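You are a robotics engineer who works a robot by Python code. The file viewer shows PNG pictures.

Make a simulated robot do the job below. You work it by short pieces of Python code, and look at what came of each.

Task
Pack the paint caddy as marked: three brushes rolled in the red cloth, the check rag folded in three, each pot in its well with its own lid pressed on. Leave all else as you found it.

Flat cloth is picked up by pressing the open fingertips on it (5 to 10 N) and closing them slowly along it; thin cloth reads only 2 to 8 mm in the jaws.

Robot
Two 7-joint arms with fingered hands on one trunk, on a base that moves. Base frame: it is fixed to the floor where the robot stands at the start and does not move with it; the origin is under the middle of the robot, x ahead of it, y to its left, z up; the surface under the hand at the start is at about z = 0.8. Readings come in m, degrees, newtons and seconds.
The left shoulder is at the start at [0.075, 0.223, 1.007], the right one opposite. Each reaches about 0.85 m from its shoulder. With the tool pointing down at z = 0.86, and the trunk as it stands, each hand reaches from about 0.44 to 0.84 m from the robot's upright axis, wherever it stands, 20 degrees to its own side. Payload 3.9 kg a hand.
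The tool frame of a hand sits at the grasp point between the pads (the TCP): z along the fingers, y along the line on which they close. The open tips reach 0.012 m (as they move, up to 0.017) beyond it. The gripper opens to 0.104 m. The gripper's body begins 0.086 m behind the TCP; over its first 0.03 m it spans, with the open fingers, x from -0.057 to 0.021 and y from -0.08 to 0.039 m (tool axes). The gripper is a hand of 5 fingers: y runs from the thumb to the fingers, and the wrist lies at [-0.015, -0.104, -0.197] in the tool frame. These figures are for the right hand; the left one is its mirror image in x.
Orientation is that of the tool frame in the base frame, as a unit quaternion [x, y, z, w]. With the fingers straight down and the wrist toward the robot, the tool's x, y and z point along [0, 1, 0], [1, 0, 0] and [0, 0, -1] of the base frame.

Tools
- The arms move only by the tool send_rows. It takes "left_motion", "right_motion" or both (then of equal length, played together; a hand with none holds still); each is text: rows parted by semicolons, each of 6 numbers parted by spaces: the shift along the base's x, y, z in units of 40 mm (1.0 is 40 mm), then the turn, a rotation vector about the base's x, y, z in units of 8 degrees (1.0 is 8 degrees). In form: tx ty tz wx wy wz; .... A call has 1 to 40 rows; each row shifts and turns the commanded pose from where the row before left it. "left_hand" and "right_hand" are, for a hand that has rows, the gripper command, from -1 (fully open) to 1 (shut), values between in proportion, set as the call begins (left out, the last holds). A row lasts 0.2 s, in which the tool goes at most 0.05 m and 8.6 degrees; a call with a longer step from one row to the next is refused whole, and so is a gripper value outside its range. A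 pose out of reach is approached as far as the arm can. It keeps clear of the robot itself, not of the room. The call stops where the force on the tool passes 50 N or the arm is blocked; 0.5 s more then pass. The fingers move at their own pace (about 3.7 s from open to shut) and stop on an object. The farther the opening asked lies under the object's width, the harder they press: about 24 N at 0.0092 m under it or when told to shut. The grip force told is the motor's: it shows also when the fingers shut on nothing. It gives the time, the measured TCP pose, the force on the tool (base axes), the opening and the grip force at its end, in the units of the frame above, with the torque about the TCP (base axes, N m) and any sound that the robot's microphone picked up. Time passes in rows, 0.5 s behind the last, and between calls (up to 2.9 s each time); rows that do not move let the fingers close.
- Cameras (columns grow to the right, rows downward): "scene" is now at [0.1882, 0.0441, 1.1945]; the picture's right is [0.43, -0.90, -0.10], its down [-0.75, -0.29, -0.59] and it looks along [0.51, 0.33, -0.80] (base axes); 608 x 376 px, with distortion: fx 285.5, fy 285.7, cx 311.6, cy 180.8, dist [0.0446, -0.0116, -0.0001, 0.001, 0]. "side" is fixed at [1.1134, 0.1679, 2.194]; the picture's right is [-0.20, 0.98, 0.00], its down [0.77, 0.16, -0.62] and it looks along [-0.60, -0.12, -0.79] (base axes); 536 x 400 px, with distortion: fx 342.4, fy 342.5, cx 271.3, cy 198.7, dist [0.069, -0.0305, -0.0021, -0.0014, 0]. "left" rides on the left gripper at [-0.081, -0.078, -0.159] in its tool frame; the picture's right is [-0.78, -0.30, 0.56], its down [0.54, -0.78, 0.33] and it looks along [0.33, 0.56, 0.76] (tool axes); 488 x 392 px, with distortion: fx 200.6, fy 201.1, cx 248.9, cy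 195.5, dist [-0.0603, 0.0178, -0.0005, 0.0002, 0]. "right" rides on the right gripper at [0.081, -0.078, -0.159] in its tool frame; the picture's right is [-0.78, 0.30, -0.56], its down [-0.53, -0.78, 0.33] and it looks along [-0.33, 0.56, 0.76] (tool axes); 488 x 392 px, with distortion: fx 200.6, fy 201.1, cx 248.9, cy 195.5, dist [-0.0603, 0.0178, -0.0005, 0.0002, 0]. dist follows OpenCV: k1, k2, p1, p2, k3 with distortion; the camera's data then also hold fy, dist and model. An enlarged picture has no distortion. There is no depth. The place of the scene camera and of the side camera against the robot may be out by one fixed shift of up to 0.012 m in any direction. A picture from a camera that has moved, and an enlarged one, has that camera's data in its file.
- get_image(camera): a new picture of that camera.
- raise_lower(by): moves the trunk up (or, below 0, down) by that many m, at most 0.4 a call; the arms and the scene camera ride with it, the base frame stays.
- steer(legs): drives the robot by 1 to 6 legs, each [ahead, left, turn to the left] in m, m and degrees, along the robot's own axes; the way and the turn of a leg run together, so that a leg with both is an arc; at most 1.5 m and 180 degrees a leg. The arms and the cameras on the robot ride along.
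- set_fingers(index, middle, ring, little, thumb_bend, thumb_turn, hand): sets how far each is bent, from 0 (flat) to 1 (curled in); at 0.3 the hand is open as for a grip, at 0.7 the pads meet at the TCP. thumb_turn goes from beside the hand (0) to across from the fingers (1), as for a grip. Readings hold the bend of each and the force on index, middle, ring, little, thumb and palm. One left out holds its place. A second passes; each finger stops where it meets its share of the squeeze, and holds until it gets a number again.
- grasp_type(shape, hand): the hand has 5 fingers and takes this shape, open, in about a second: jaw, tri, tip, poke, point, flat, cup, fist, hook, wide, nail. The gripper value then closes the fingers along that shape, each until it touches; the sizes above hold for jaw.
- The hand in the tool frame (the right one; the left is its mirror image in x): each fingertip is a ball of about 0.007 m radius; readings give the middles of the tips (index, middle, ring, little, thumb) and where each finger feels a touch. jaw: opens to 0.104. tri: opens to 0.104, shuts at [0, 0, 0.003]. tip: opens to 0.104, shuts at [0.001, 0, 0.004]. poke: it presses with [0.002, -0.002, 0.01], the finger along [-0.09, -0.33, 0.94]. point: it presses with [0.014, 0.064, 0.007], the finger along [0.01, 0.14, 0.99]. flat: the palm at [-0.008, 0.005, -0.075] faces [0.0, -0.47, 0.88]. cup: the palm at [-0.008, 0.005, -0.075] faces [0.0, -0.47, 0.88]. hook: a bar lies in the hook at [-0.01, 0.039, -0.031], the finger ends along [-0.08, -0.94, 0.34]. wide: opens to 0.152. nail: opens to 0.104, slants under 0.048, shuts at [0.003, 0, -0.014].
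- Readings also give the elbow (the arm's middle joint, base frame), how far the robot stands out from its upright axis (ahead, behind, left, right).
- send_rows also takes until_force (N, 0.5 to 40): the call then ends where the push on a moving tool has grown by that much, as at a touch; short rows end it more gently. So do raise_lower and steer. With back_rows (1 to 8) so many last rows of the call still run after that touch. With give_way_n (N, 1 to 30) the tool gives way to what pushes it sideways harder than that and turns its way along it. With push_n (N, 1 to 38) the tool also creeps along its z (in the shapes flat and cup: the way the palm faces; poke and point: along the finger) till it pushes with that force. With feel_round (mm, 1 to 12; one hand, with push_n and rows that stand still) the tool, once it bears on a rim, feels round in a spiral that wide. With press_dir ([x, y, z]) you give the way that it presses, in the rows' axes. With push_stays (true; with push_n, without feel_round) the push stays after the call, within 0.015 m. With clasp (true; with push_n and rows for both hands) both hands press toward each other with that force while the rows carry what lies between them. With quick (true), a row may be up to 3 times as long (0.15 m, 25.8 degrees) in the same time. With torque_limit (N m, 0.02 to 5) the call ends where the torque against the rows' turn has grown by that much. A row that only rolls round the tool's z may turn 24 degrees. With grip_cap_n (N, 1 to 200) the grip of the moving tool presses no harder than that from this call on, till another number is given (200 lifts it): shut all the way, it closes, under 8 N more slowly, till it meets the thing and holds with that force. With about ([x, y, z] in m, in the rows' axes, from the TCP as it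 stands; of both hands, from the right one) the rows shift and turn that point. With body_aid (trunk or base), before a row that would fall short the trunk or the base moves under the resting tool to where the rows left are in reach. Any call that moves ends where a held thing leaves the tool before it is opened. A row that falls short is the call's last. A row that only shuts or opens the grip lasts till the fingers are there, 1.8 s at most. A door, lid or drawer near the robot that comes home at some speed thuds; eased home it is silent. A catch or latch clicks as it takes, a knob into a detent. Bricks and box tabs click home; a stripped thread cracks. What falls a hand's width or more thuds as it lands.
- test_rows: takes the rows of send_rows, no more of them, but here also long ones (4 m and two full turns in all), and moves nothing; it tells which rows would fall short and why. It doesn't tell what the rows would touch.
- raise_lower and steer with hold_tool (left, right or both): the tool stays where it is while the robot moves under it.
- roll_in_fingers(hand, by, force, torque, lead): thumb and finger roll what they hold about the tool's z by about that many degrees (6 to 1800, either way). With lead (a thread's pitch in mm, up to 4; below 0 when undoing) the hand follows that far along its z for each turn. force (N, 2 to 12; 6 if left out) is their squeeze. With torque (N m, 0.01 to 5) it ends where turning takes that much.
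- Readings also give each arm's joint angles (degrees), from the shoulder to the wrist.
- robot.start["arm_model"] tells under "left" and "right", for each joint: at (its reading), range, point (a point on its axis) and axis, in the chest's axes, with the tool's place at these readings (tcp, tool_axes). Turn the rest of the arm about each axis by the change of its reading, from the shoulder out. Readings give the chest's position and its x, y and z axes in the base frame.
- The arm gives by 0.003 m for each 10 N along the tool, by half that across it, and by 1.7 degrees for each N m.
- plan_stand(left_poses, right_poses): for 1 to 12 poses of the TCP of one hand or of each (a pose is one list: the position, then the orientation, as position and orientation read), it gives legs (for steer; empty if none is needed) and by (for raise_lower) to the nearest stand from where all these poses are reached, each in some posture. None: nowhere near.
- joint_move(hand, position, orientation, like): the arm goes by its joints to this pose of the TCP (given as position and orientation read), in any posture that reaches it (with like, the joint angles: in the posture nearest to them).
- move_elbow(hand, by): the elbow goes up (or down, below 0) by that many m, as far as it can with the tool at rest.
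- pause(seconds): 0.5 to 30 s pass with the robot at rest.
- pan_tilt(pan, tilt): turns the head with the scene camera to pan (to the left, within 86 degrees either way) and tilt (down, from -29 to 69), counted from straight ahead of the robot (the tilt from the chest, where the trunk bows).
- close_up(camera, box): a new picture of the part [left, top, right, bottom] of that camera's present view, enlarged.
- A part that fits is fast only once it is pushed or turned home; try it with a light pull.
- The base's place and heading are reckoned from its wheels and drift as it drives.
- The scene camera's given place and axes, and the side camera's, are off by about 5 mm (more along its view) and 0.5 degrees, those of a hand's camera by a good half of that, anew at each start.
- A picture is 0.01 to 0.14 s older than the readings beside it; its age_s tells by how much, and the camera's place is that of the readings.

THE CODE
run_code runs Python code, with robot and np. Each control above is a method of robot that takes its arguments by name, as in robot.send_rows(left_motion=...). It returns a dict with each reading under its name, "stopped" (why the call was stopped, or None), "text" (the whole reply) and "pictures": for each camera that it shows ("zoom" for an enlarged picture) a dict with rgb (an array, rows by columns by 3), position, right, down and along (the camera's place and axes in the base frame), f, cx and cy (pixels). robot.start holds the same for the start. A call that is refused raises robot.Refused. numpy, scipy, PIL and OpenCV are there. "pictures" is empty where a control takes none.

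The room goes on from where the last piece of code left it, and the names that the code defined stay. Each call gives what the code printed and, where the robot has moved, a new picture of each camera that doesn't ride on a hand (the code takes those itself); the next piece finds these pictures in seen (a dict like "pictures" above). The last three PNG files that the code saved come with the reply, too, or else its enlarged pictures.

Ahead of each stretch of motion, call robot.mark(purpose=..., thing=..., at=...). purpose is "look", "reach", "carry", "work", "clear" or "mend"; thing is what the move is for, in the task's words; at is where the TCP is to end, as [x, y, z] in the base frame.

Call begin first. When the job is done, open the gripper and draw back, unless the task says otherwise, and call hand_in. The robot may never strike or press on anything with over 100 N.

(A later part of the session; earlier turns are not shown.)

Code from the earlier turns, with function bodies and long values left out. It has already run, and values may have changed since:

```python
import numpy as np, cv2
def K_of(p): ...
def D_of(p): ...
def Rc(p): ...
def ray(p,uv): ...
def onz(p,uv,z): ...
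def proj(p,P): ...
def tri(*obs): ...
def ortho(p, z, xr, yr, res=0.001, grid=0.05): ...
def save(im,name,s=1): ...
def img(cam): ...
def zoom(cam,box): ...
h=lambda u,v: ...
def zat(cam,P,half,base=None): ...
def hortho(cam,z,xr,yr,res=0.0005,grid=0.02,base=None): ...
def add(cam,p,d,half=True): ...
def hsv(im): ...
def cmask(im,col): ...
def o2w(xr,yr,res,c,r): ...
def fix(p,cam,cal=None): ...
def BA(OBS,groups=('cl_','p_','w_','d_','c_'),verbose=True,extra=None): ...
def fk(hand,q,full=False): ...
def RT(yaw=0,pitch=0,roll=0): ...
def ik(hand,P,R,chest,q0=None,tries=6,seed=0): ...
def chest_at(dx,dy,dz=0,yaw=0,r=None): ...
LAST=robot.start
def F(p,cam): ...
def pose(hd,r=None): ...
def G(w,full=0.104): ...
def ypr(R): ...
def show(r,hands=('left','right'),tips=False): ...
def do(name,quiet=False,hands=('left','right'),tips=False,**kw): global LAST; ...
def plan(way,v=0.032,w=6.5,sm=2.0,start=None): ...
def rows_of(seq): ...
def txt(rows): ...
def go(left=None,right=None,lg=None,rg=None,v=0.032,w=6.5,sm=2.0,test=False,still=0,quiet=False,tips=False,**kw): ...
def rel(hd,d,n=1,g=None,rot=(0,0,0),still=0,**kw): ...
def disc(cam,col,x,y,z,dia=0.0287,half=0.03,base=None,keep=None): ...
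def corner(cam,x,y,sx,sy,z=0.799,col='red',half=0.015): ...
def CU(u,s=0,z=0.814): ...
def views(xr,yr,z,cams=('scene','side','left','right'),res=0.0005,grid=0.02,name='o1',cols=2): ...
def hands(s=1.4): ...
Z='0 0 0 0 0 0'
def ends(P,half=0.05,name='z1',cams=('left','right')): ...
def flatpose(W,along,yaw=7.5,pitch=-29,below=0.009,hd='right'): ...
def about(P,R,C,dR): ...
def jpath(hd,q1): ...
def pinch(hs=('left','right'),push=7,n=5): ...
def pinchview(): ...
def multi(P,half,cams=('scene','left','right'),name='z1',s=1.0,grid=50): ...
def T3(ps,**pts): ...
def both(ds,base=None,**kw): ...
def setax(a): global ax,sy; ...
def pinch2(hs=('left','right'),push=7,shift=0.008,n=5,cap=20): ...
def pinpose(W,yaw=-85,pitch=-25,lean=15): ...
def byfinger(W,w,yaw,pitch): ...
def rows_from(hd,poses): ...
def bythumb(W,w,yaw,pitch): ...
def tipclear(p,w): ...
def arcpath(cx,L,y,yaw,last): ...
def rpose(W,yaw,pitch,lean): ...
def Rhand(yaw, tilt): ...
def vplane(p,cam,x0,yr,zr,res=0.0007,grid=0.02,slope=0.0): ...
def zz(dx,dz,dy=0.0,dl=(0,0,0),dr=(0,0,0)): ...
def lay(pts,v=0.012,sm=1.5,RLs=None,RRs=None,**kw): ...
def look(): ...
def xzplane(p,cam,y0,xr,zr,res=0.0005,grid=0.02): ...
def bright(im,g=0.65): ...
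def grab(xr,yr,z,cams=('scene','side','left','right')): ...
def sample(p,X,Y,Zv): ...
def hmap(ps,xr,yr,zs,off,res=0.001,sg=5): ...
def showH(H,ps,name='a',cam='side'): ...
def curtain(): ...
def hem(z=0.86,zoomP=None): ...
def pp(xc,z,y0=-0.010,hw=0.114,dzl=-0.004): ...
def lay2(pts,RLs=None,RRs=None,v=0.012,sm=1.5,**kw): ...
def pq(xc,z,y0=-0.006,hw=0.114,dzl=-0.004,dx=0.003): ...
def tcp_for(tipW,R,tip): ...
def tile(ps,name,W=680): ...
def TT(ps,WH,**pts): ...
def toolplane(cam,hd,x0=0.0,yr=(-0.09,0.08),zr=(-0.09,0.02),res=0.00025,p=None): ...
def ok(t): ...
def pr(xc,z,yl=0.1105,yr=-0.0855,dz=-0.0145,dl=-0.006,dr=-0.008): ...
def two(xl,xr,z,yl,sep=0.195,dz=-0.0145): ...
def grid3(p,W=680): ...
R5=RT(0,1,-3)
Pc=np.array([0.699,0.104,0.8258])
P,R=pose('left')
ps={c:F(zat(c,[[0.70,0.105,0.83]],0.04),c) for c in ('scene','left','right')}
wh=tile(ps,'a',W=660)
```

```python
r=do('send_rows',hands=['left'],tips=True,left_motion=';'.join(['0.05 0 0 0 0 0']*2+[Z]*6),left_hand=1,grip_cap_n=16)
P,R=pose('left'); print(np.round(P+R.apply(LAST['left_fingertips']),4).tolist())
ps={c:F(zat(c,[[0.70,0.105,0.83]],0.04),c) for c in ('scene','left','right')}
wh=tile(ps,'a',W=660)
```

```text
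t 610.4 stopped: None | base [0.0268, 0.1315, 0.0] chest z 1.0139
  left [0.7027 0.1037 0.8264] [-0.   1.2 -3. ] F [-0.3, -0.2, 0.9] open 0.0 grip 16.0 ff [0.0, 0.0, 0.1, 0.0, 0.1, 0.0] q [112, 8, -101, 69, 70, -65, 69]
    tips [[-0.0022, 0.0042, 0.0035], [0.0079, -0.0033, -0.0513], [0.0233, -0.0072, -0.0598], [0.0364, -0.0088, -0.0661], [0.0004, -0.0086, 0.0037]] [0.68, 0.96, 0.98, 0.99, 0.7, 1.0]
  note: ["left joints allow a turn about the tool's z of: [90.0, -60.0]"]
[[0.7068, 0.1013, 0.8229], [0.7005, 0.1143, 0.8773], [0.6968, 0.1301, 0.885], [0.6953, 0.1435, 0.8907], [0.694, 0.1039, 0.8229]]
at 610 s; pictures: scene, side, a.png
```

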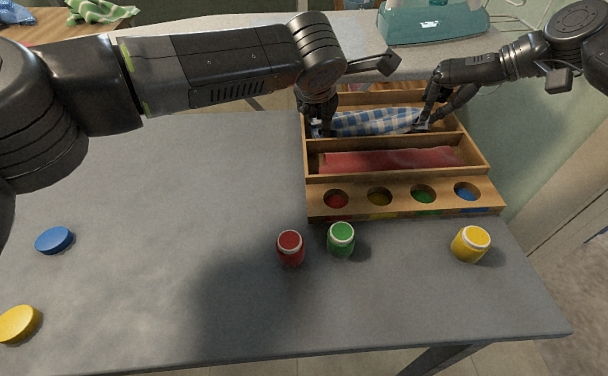

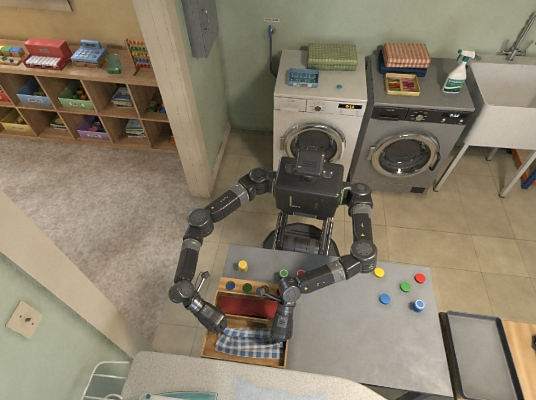

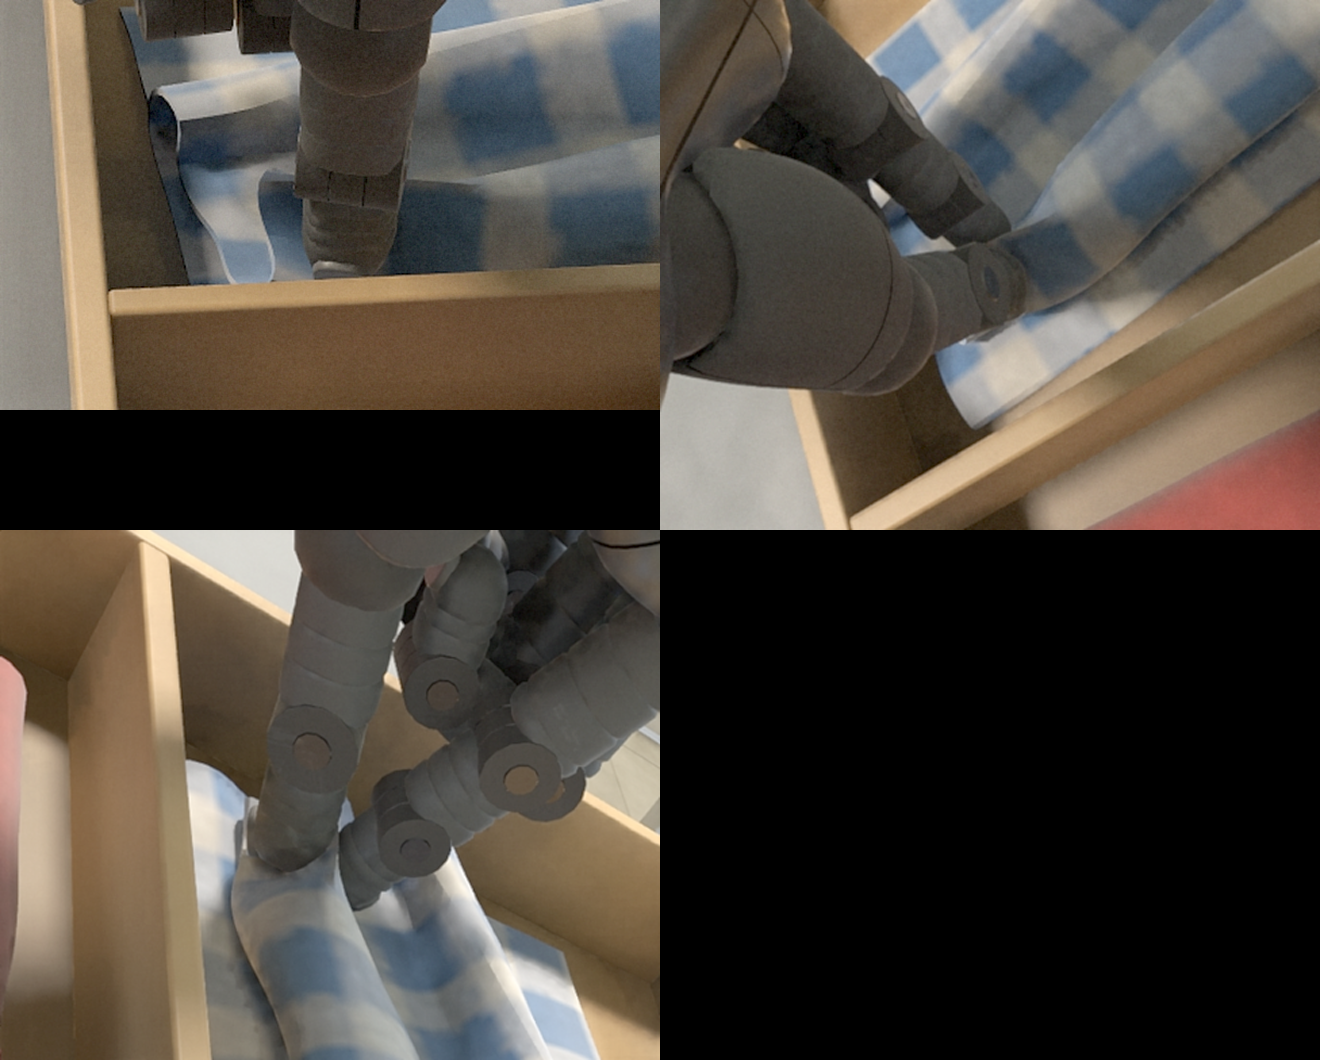

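```python
robot.mark(purpose='mend',thing='check rag',at=[0.712,0.103,0.858])
r=go(left=[(np.array([0.712,0.103,0.858]),RT(-2,-8,-6))],v=0.008,sm=0.8,still=2,tips=True)
ps={c:F(zat(c,[[0.71,0.095,0.84]],0.055),c) for c in ('scene','side','left','right')}
wh=tile(ps,'a',W=660)
```

```text
t 611.9 stopped: None | base [0.0268, 0.1315, 0.0] chest z 1.0139
  left [0.7116 0.103  0.8574] [-2.  -8.  -5.8] F [-0.1, 0.2, 0.0] open 0.0 grip 15.4 ff [0.0, 0.0, 0.0, 0.0, 0.0, 0.0] q [114, 12, -101, 76, 61, -61, 76]
    tips [[-0.0017, 0.0039, 0.0039], [0.0077, -0.0025, -0.0588], [0.0246, -0.0041, -0.066], [0.0367, -0.0065, -0.0707], [0.0004, -0.0086, 0.0037]] [0.68, 1.0, 1.0, 1.0, 0.7, 1.0]
  note: ["left joints allow a turn about the tool's z of: [90.0, -70.0]"]
at 612 s; pictures: scene, side, a.png
```

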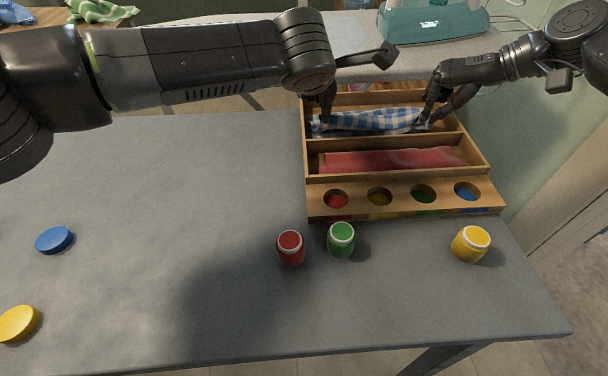

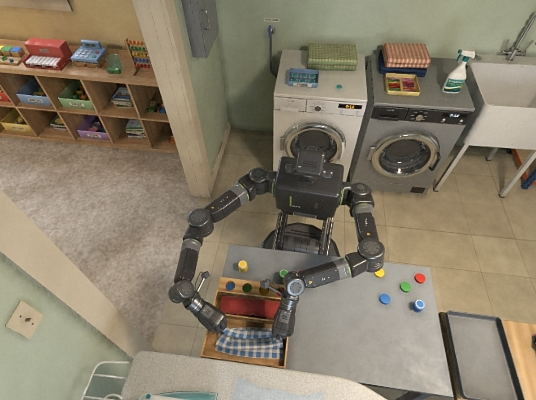

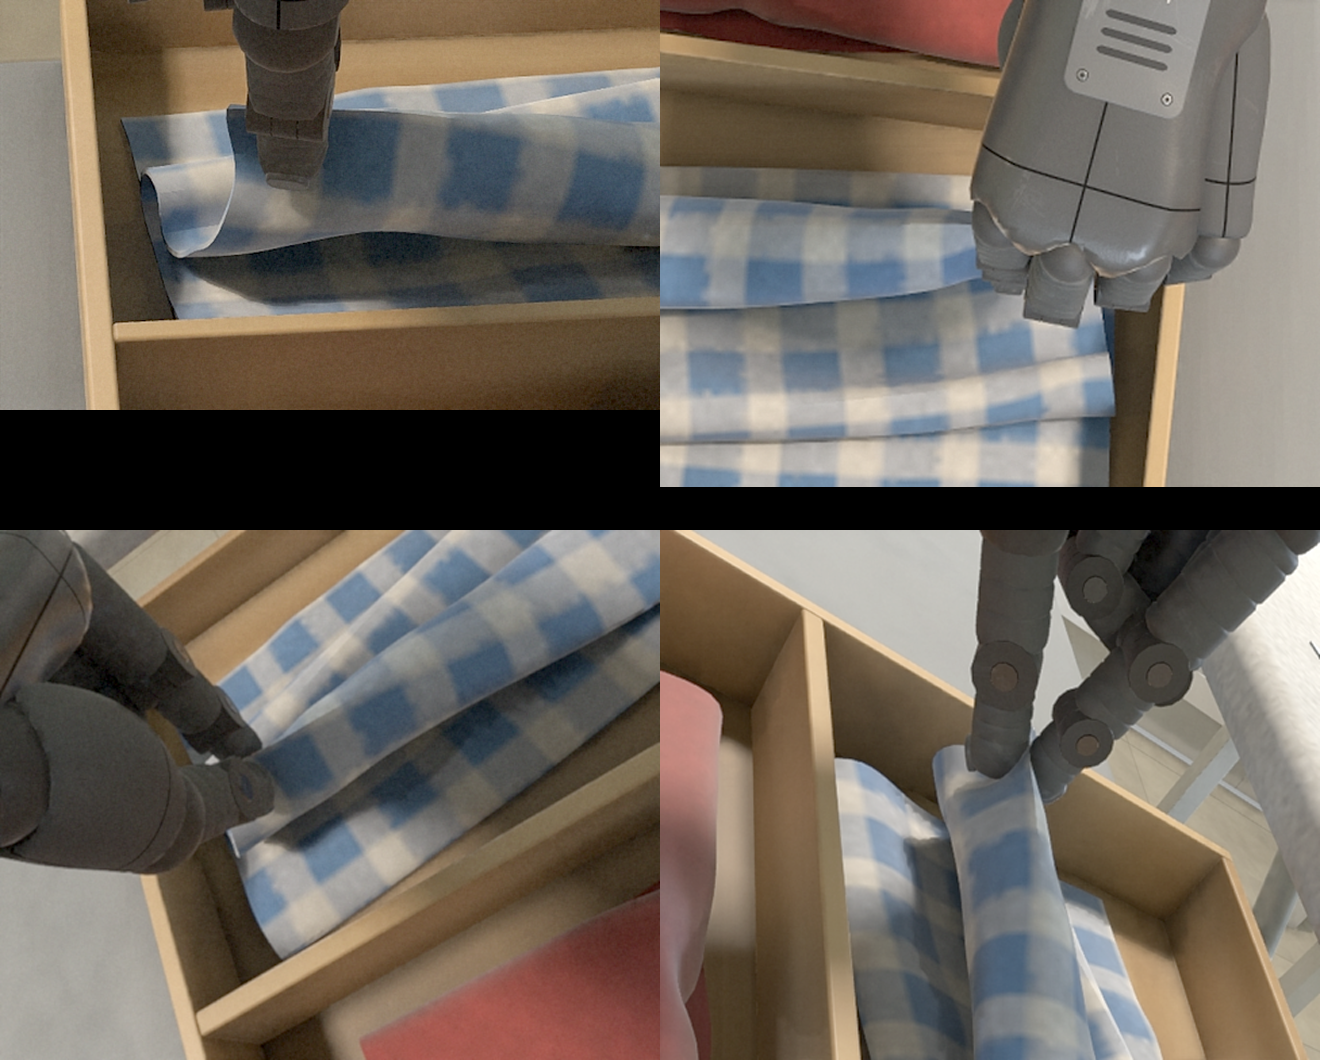

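```python
for Rr in [(70,-16,-20),(70,-16,-35),(60,-20,-25),(50,-25,-20),(40,-30,-10)]:
    print(Rr); t=go(right=[(np.array([0.76,-0.097,0.92]),RT(*Rr)),(np.array([0.815,-0.093,0.90]),RT(*Rr)),(np.array([0.81,-0.093,0.875]),RT(*Rr))],test=True)
g=grab((0.66,0.83),(-0.13,0.15),0.83)
wh=tile(g,'a')
```

```text
(70, -16, -20)
8 rows: every row is in reach
right fingertips at the last pose, as now bent (base frame): [[0.812, -0.087, 0.871], [0.793, -0.106, 0.93], [0.803, -0.115, 0.942], [0.811, -0.122, 0.949], [0.809, -0.099, 0.869]]
(70, -16, -35)
11 rows: every row is in reach
right fingertips at the last pose, as now bent (base frame): [[0.813, -0.087, 0.872], [0.779, -0.1, 0.925], [0.786, -0.108, 0.94], [0.791, -0.115, 0.949], [0.81, -0.1, 0.87]]
(60, -20, -25)
10 rows: every row is in reach
right fingertips at the last pose, as now bent (base frame): [[0.814, -0.087, 0.872], [0.785, -0.104, 0.927], [0.792, -0.114, 0.94], [0.797, -0.123, 0.947], [0.808, -0.099, 0.869]]
(50, -25, -20)
10 rows: every row is in reach
right fingertips at the last pose, as now bent (base frame): [[0.814, -0.087, 0.873], [0.784, -0.106, 0.926], [0.789, -0.119, 0.938], [0.794, -0.129, 0.944], [0.807, -0.098, 0.869]]
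(40, -30, -10)
11 rows: every row is in reach
right fingertips at the last pose, as now bent (base frame): [[0.815, -0.087, 0.873], [0.785, -0.112, 0.924], [0.789, -0.127, 0.933], [0.793, -0.139, 0.937], [0.807, -0.096, 0.868]]
at 612 s; pictures: scene, side, a.png
```

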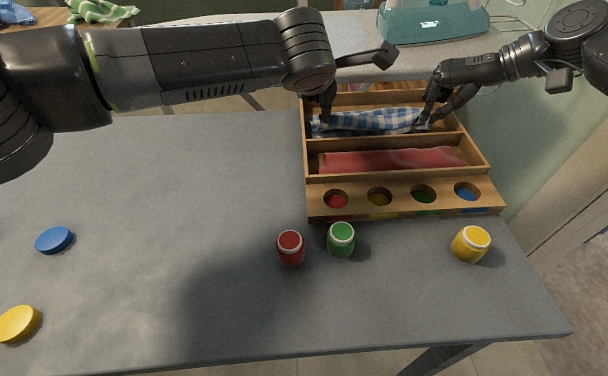

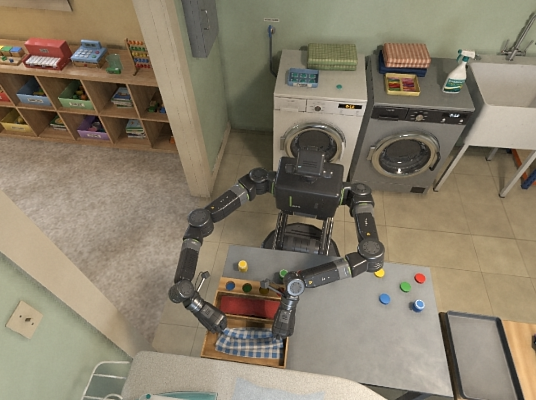

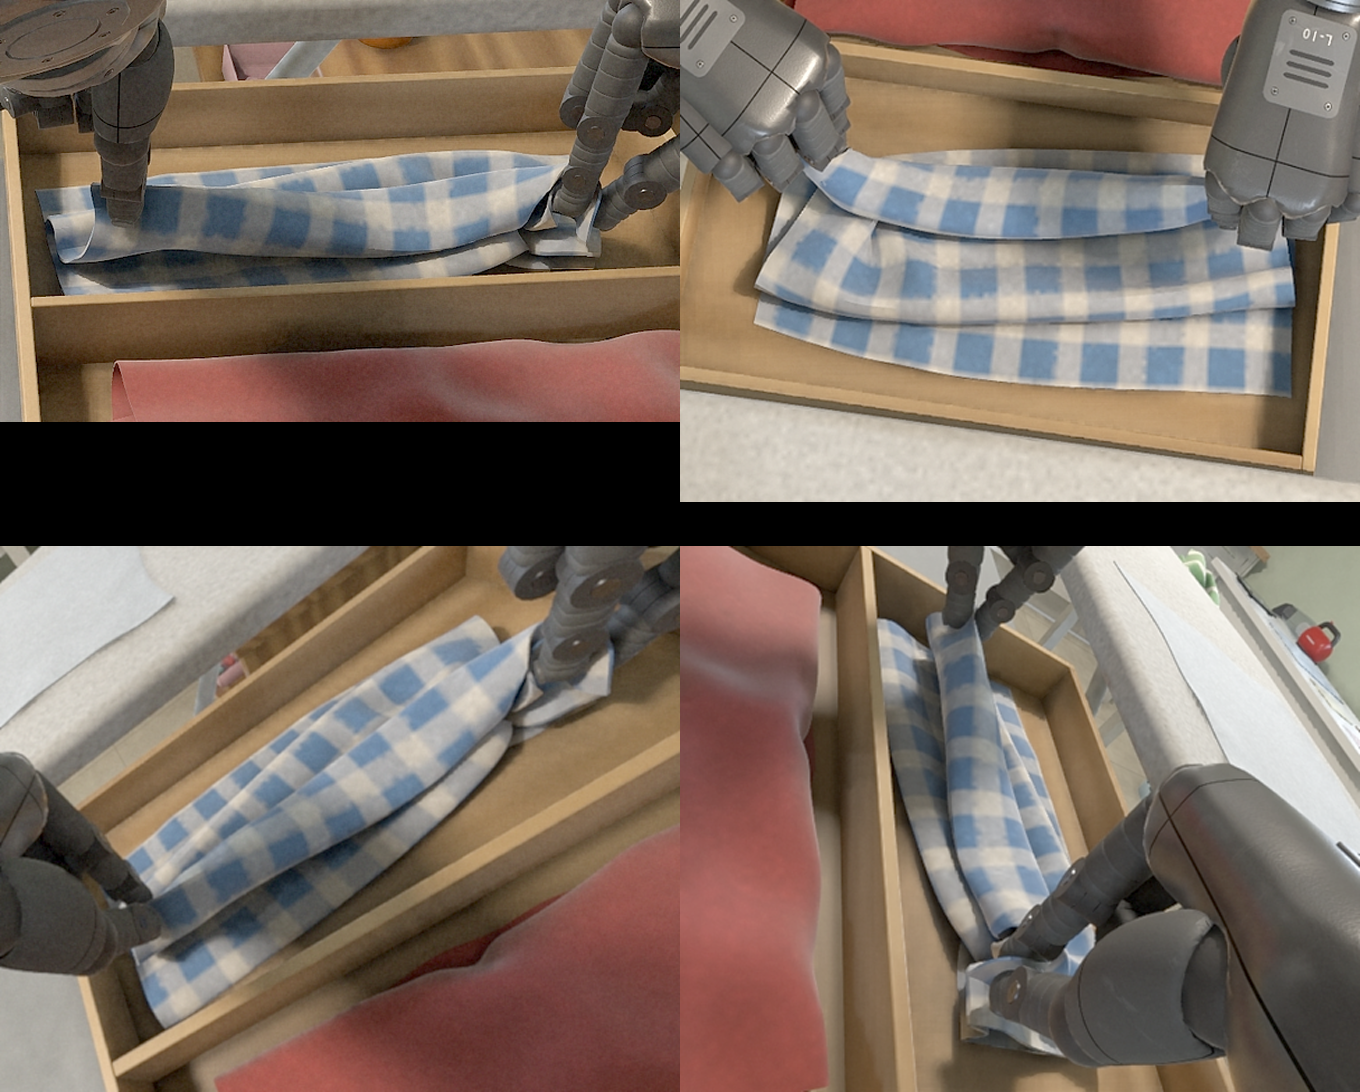

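```python
RRf=RT(68,-18,-24)
Lw=[(np.array([0.725,0.104,0.895]),RT(-3,-18,-10)),(np.array([0.755,0.106,0.925]),RT(-5,-28,-12)),(np.array([0.790,0.108,0.918]),RT(-5,-34,-14))]
Rw=[(np.array([0.740,-0.097,0.885]),RT(69,-17,-10)),(np.array([0.775,-0.094,0.918]),RT(68,-18,-20)),(np.array([0.808,-0.091,0.912]),RRf)]
t=go(left=Lw,right=Rw,v=0.011,sm=1.5,test=True)
if 'every row is in reach' in str(t):
    robot.mark(purpose='work',thing='check rag',at=[0.80,0.008,0.915])
    r=go(left=Lw,right=Rw,v=0.011,sm=1.5,still=1)
    ps={c:F(zat(c,[[0.68,0.14,0.83],[0.83,-0.14,0.83],[0.68,-0.14,0.83],[0.83,0.14,0.83],[0.8,0,0.92]],0.02),c) for c in ('scene','side','left','right')}
    wh=tile(ps,'a'); views((0.65,0.85),(-0.17,0.17),0.815,cams=('side','scene','left','right'),cols=2)
```

```text
14 rows: every row is in reach
left fingertips at the last pose, as now bent (base frame): [[0.795, 0.105, 0.917], [0.76, 0.133, 0.962], [0.758, 0.151, 0.963], [0.757, 0.164, 0.964], [0.786, 0.107, 0.91]]
right fingertips at the last pose, as now bent (base frame): [[0.81, -0.085, 0.909], [0.786, -0.104, 0.966], [0.795, -0.113, 0.978], [0.802, -0.12, 0.986], [0.807, -0.097, 0.907]]
t 615.1 stopped: None | base [0.0268, 0.1315, 0.0] chest z 1.013
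  left [0.7902 0.1081 0.9178] [ -4.6 -34.2 -14.4] F [0.0, 0.6, 0.4] open 0.0 grip 16.5 ff [0.0, 0.0, 0.0, 0.0, 0.1, 0.0] q [111, 17, -100, 76, 29, -42, 91]
  right [ 0.8085 -0.0911  0.9124] [ 68.4 -18.  -23.9] F [-0.7, 0.1, 0.1] open 0.0 grip 20.2 ff [0.0, 0.0, 0.0, 0.0, 0.1, 0.0] q [107, 34, -84, 46, 125, -50, -73]
  note: ["left joints allow a turn about the tool's z of: [90.0, -90.0]", "right joints allow a turn about the tool's z of: [20.0, -20.0]"]
at 615 s; pictures: scene, side, a.png, o1.png
```

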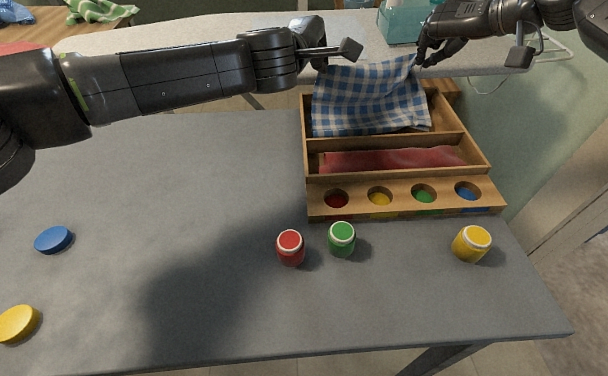

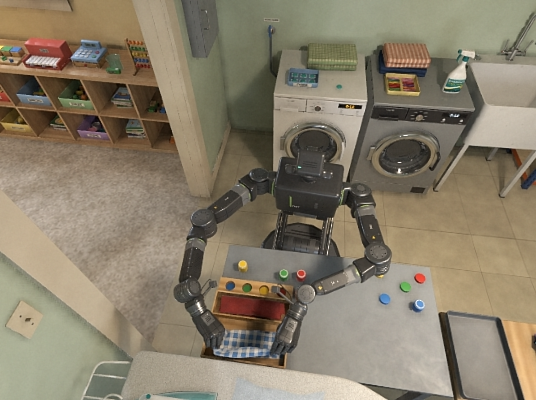

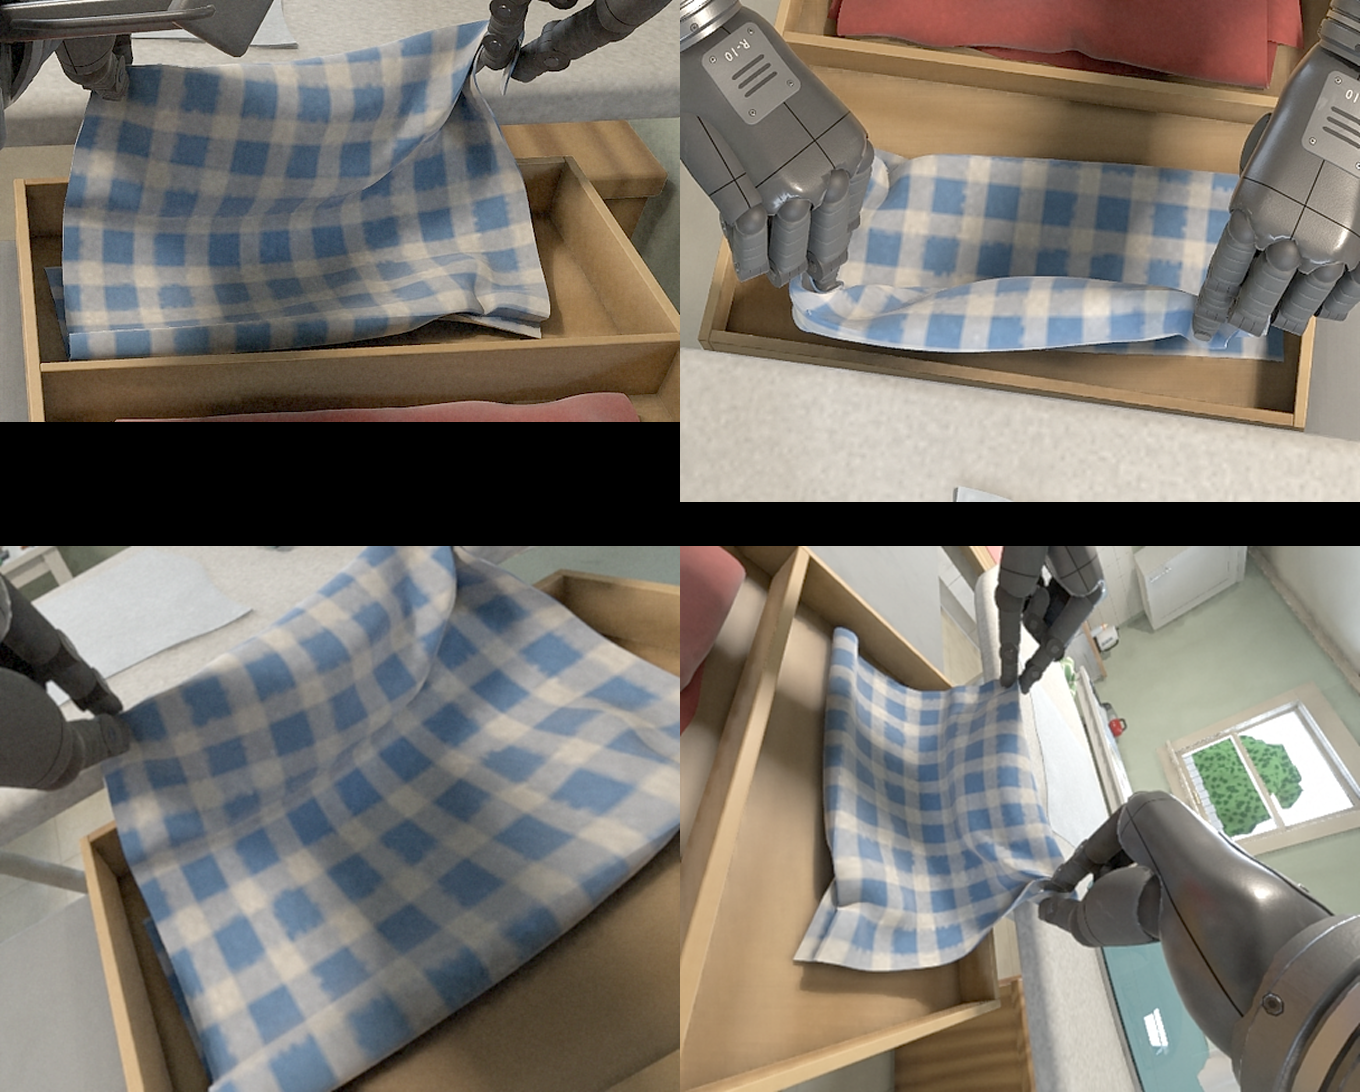

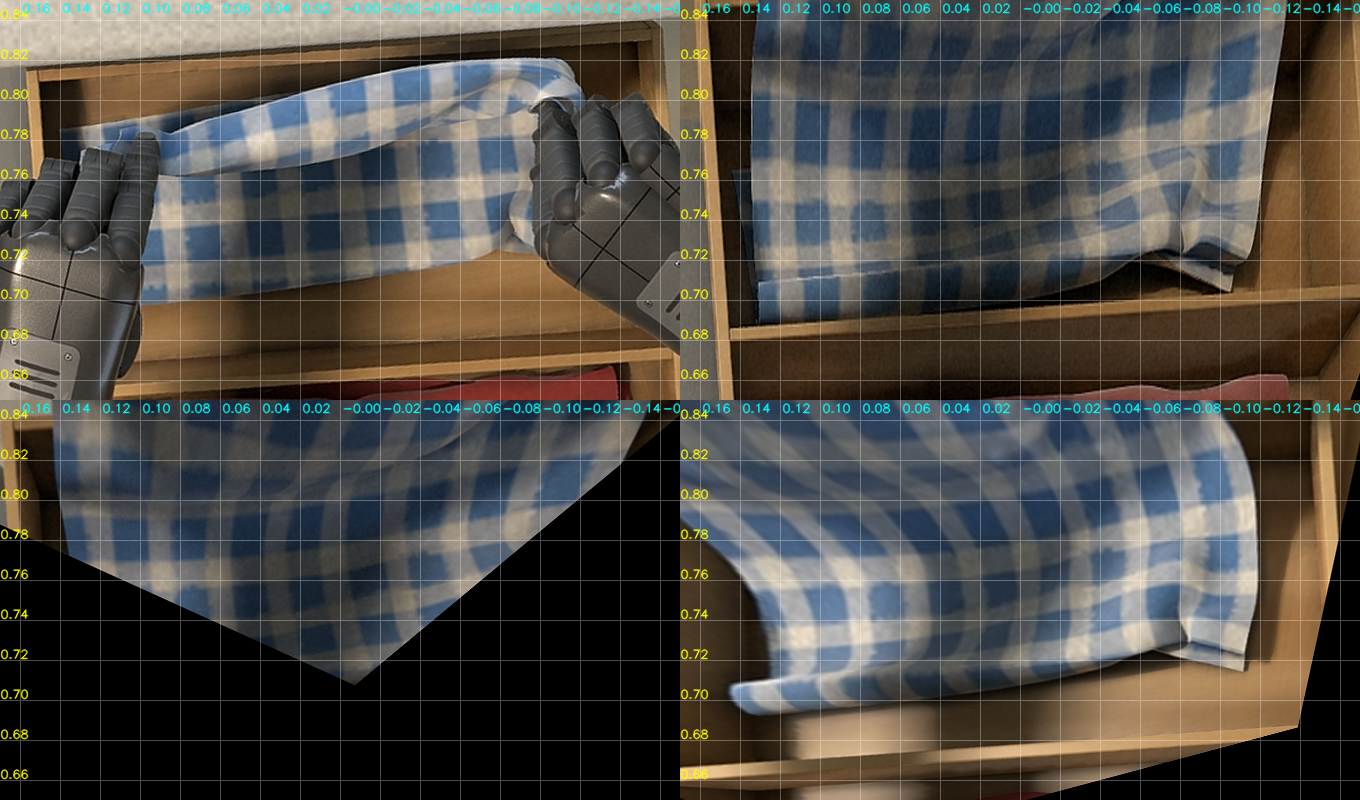

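```python
RLf=RT(-5,-35,-14)
Lw=[(np.array([0.790,0.109,0.895]),RLf),(np.array([0.790,0.110,0.874]),RLf)]
Rw=[(np.array([0.806,-0.092,0.888]),RRf),(np.array([0.802,-0.092,0.866]),RRf)]
t=go(left=Lw,right=Rw,v=0.008,sm=1.5,test=True)
if 'every row is in reach' in str(t):
    robot.mark(purpose='work',thing='check rag',at=[0.796,0.009,0.87])
    r=go(left=Lw,right=Rw,v=0.008,sm=1.2,still=1)
    ps={c:F(zat(c,[[0.68,0.14,0.83],[0.83,-0.14,0.83],[0.68,-0.14,0.83],[0.83,0.14,0.83]],0.02),c) for c in ('scene','side','left','right')}
    wh=tile(ps,'a'); views((0.65,0.85),(-0.17,0.17),0.815,cams=('side','scene','left','right'),cols=2)
```

```text
8 rows: every row is in reach
left fingertips at the last pose, as now bent (base frame): [[0.795, 0.107, 0.873], [0.759, 0.135, 0.918], [0.758, 0.153, 0.919], [0.756, 0.166, 0.92], [0.785, 0.11, 0.865]]
right fingertips at the last pose, as now bent (base frame): [[0.804, -0.086, 0.863], [0.779, -0.104, 0.919], [0.788, -0.114, 0.932], [0.795, -0.121, 0.939], [0.8, -0.098, 0.86]]
t 617.7 stopped: None | base [0.0268, 0.1315, 0.0] chest z 1.0128
  left [0.7896 0.1096 0.8739] [ -5.4 -34.8 -13.8] F [-0.3, 0.9, 0.4] open 0.0 grip 15.9 ff [0.1, 0.1, 0.0, 0.0, 0.0, 0.0] q [105, 18, -99, 76, 21, -41, 94]
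  right [ 0.8018 -0.092   0.8654] [ 67.9 -18.  -23.8] F [-0.5, 0.1, 0.1] open 0.0 grip 19.6 ff [0.0, 0.0, 0.1, 0.0, 0.0, 0.1] q [102, 36, -86, 51, 127, -44, -74]
  note: ["left joints allow a turn about the tool's z of: [90.0, -100.0]", "right joints allow a turn about the tool's z of: [20.0, -20.0]"]
at 618 s; pictures: scene, side, a.png, o1.png
```

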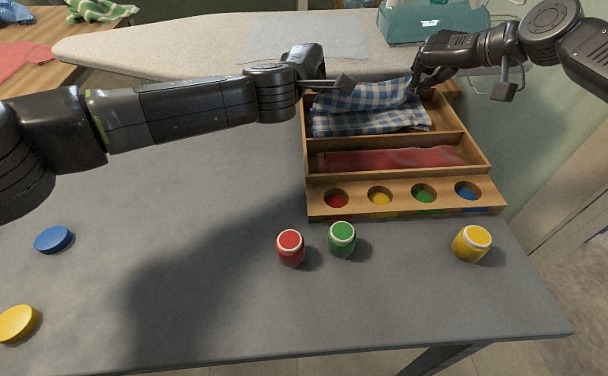

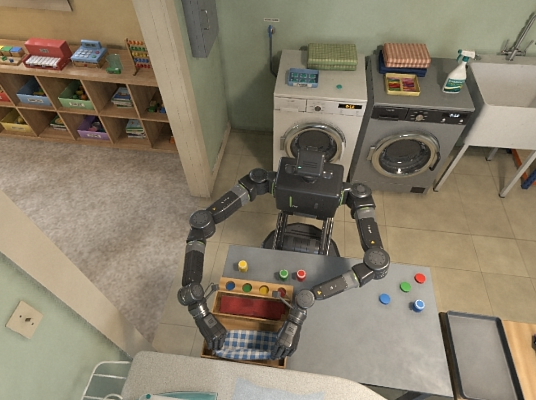

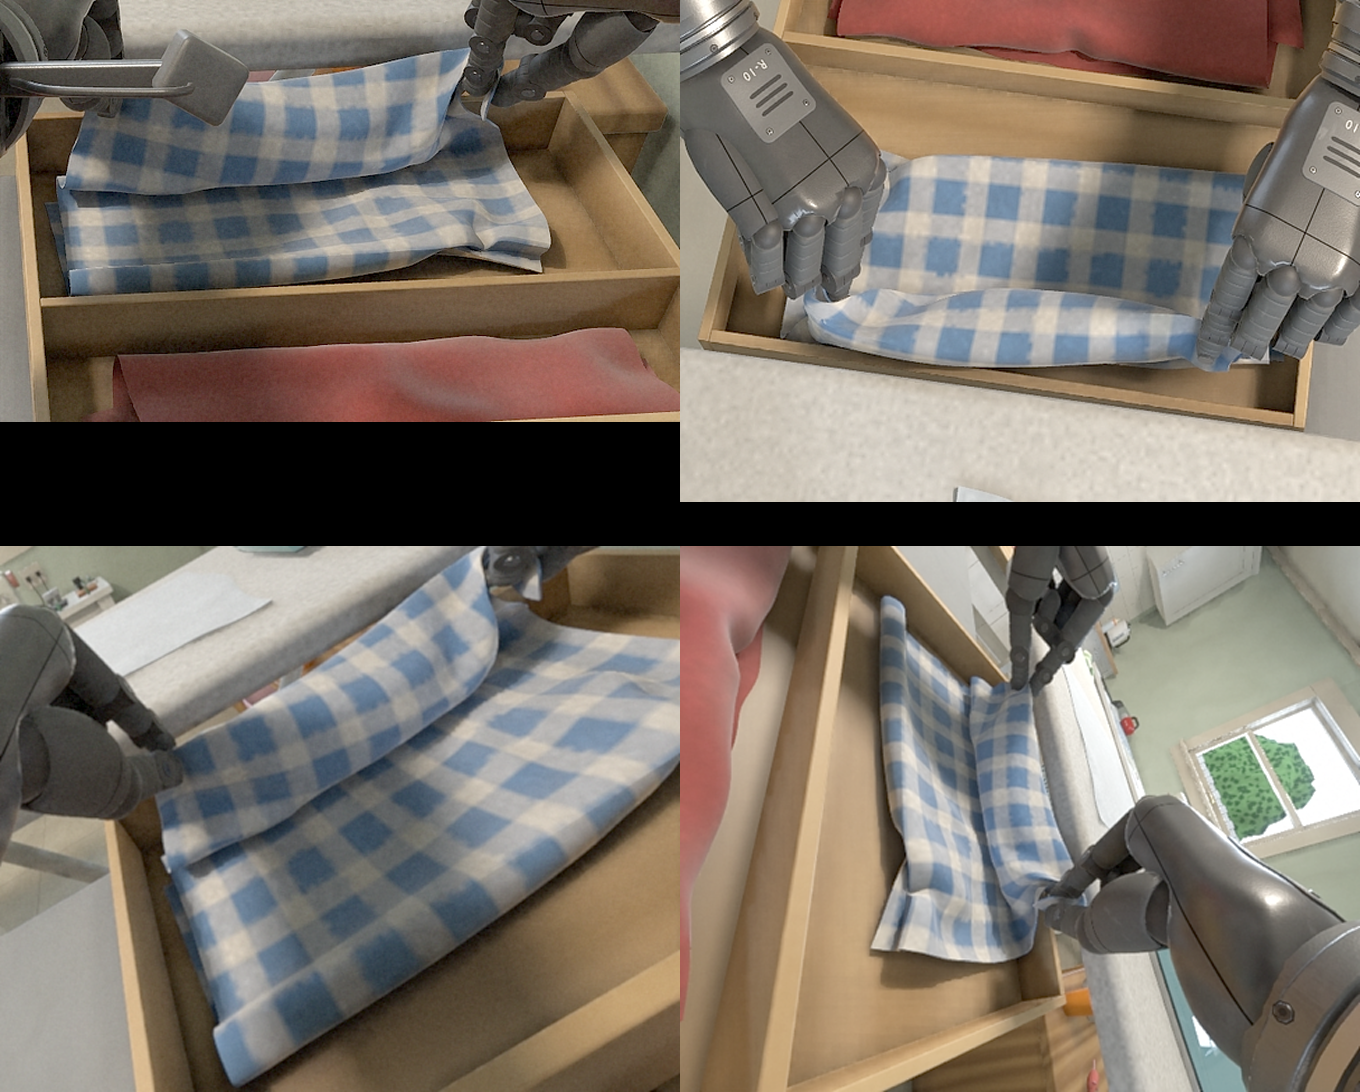

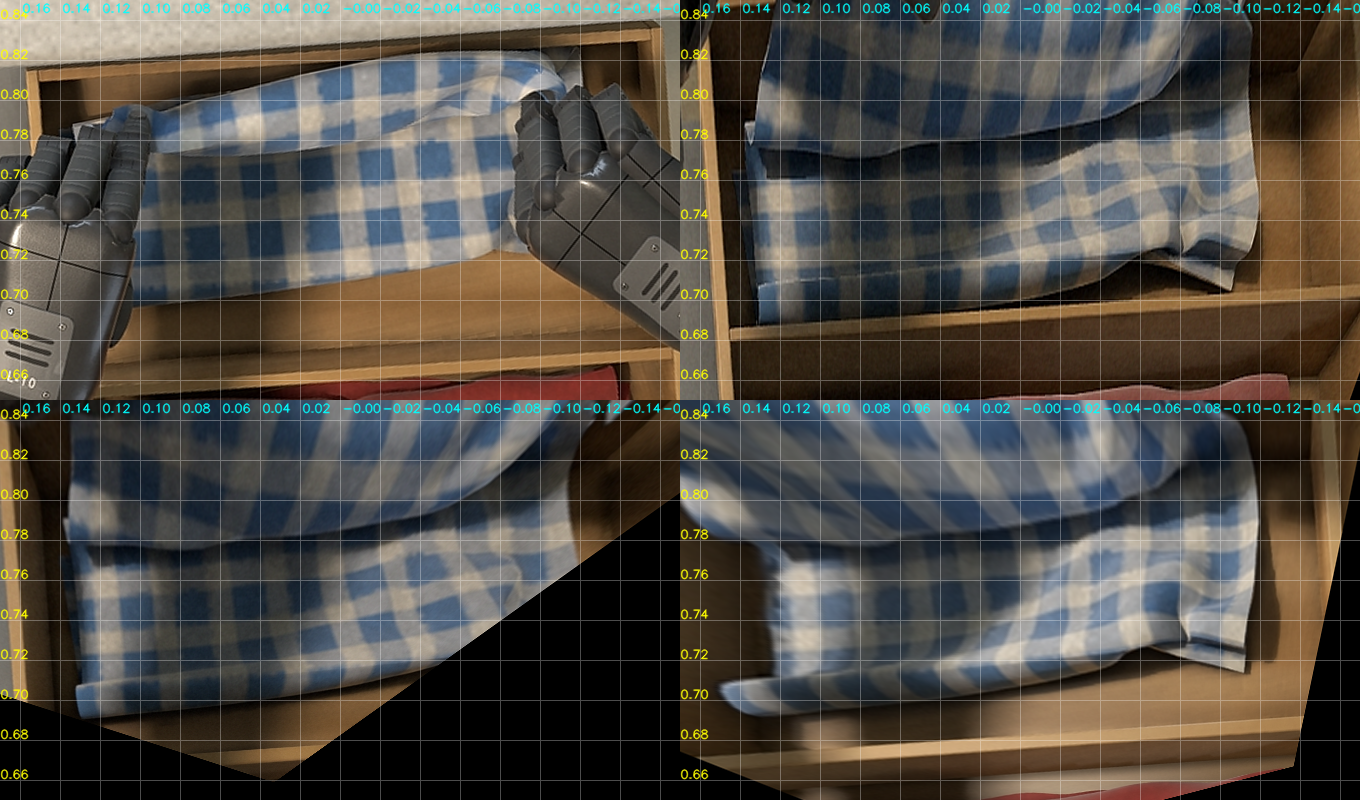

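```python
RLg=RT(-5,-38,-14)
Lw=[(np.array([0.765,0.110,0.868]),RLf),(np.array([0.742,0.110,0.857]),RLg),(np.array([0.724,0.109,0.849]),RLg)]
Rw=[(np.array([0.782,-0.093,0.861]),RRf),(np.array([0.760,-0.094,0.851]),RT(68,-18,-20)),(np.array([0.742,-0.095,0.843]),RT(68,-18,-16))]
t=go(left=Lw,right=Rw,v=0.008,sm=1.5,test=True)
if 'every row is in reach' in str(t):
    robot.mark(purpose='work',thing='check rag',at=[0.733,0.007,0.846])
    r=go(left=Lw,right=Rw,v=0.008,sm=1.2,still=1)
    ps={c:F(zat(c,[[0.68,0.14,0.83],[0.83,-0.14,0.83],[0.68,-0.14,0.83],[0.83,0.14,0.83]],0.02),c) for c in ('scene','side','left','right')}
    wh=tile(ps,'a'); views((0.65,0.85),(-0.17,0.17),0.82,cams=('side',),cols=1,res=0.00035)
```

```text
11 rows: every row is in reach
left fingertips at the last pose, as now bent (base frame): [[0.729, 0.106, 0.849], [0.691, 0.134, 0.892], [0.689, 0.153, 0.892], [0.688, 0.166, 0.893], [0.72, 0.11, 0.84]]
right fingertips at the last pose, as now bent (base frame): [[0.744, -0.089, 0.84], [0.727, -0.111, 0.898], [0.737, -0.12, 0.909], [0.745, -0.128, 0.916], [0.74, -0.101, 0.838]]
t 620.3 stopped: None | base [0.0268, 0.1315, 0.0] chest z 1.0126
  left [0.7245 0.1091 0.8493] [ -4.9 -38.  -13.8] F [-0.2, 0.8, 0.3] open 0.0 grip 16.1 ff [0.0, 0.0, 0.0, 0.1, 0.1, 0.0] q [101, 23, -99, 94, 7, -54, 103]
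  right [ 0.7417 -0.0955  0.8438] [ 67.6 -17.7 -16.1] F [-0.4, 0.2, 0.1] open 0.0 grip 19.7 ff [0.0, 0.0, 0.0, 0.1, 0.1, 0.1] q [101, 45, -86, 65, 126, -46, -67]
  note: ["left joints allow a turn about the tool's z of: [350.0, -150.0]", "right joints allow a turn about the tool's z of: [20.0, -50.0]"]
at 621 s; pictures: scene, side, a.png, o1.png
```

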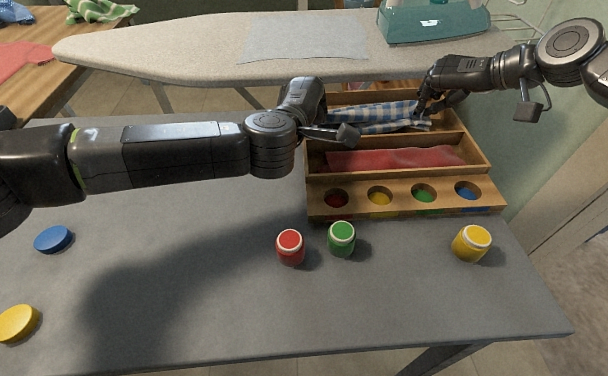

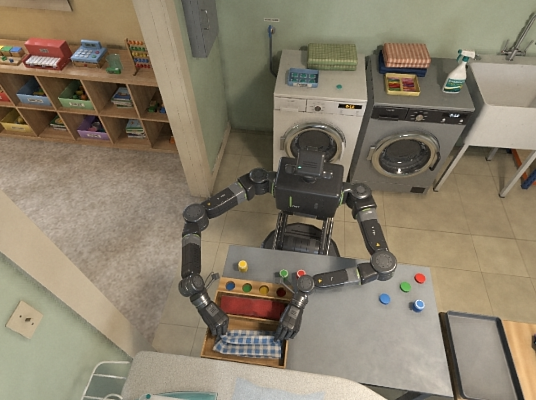

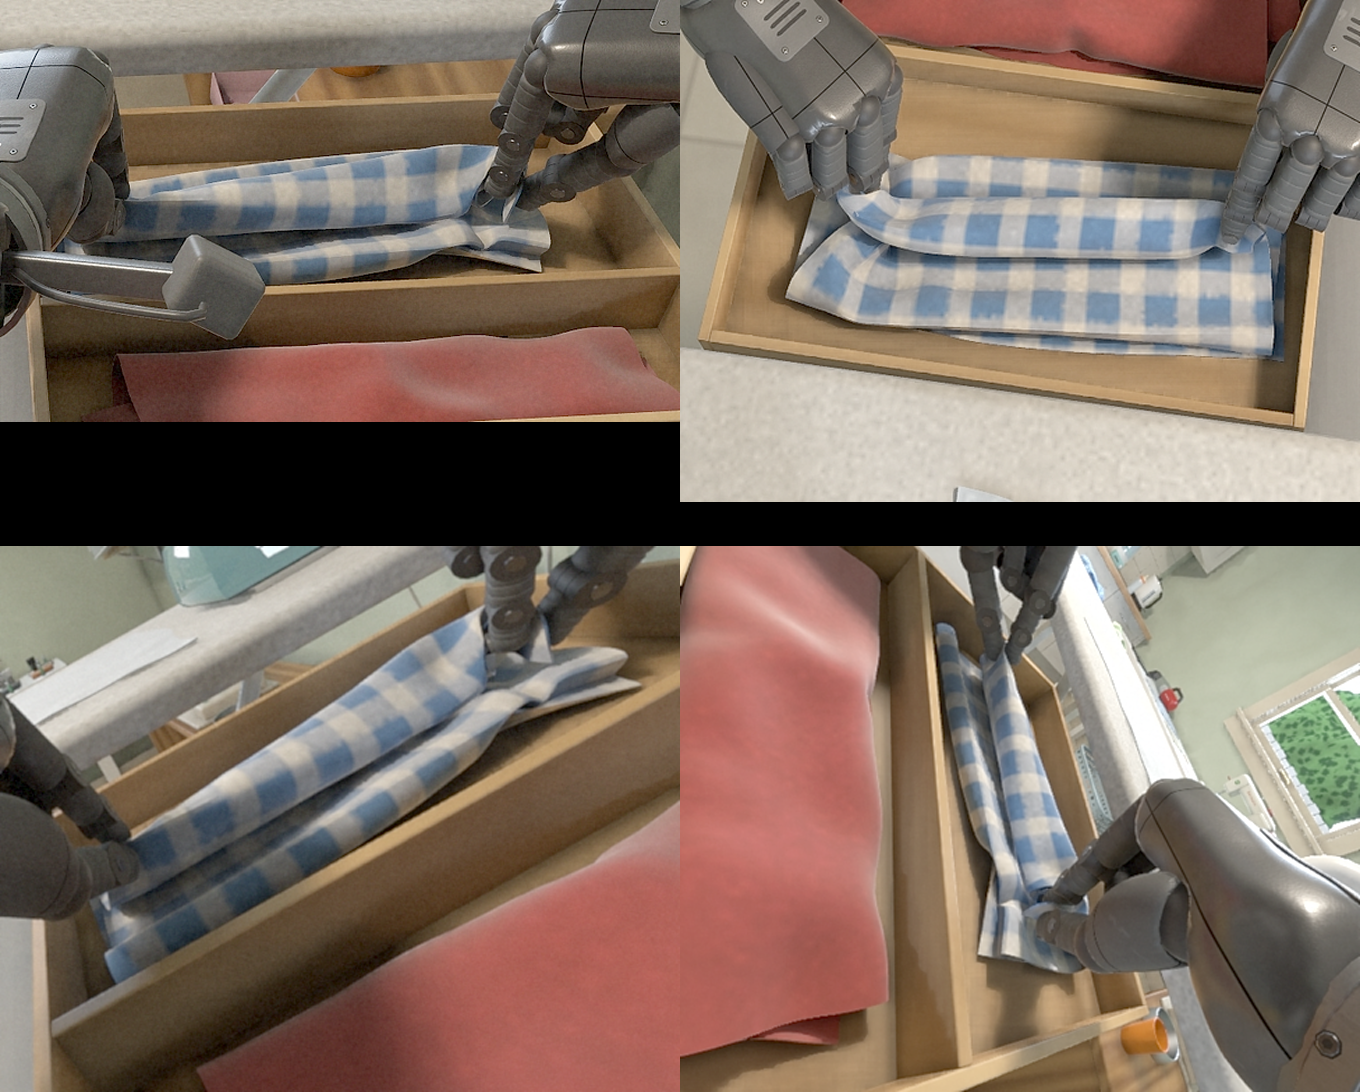

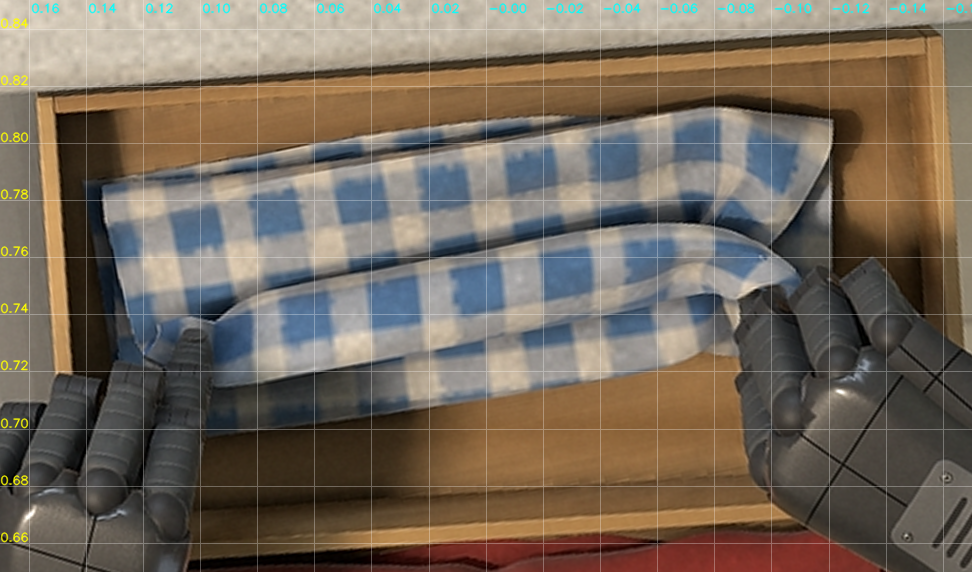

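```python
Lw=[(np.array([0.714,0.111,0.842]),RT(-5,-28,-14))]
Rw=[(np.array([0.726,-0.099,0.841]),RT(68,-18,-10))]
t=go(left=Lw,right=Rw,v=0.005,sm=1.0,test=True)
if 'every row is in reach' in str(t):
    robot.mark(purpose='work',thing='check rag',at=[0.72,0.006,0.842])
    r=go(left=Lw,right=Rw,v=0.004,w=3,sm=1.0,still=2,until_force=3.0)
    ps={c:F(zat(c,[[0.68,0.14,0.83],[0.83,-0.14,0.83],[0.68,-0.14,0.83],[0.83,0.14,0.83]],0.02),c) for c in ('scene','side','left','right')}
    wh=tile(ps,'a'); views((0.65,0.85),(-0.17,0.17),0.82,cams=('side',),cols=1,res=0.00035)
```

```text
5 rows: every row is in reach
left fingertips at the last pose, as now bent (base frame): [[0.719, 0.108, 0.841], [0.689, 0.136, 0.89], [0.687, 0.154, 0.891], [0.686, 0.167, 0.892], [0.708, 0.112, 0.834]]
right fingertips at the last pose, as now bent (base frame): [[0.727, -0.092, 0.837], [0.717, -0.117, 0.896], [0.729, -0.127, 0.906], [0.737, -0.134, 0.911], [0.724, -0.105, 0.835]]
t 622.9 stopped: None | base [0.0268, 0.1315, 0.0] chest z 1.0134
  left [0.7139 0.1113 0.8417] [ -5.2 -27.9 -13.9] F [-0.2, 0.6, 0.3] open 0.0 grip 16.0 ff [0.0, 0.0, 0.0, 0.0, 0.0, 0.0] q [104, 23, -99, 93, 24, -52, 96]
  right [ 0.7261 -0.0983  0.8399] [ 68.5 -18.  -10.2] F [-0.5, 0.2, 0.0] open 0.0 grip 19.8 ff [0.1, 0.0, 0.1, 0.0, 0.0, 0.0] q [101, 45, -86, 62, 131, -52, -69]
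  note: ["left joints allow a turn about the tool's z of: [140.0, -140.0]", "right joints allow a turn about the tool's z of: [30.0, -40.0]"]
at 626 s; pictures: scene, side, a.png, o1.png
```

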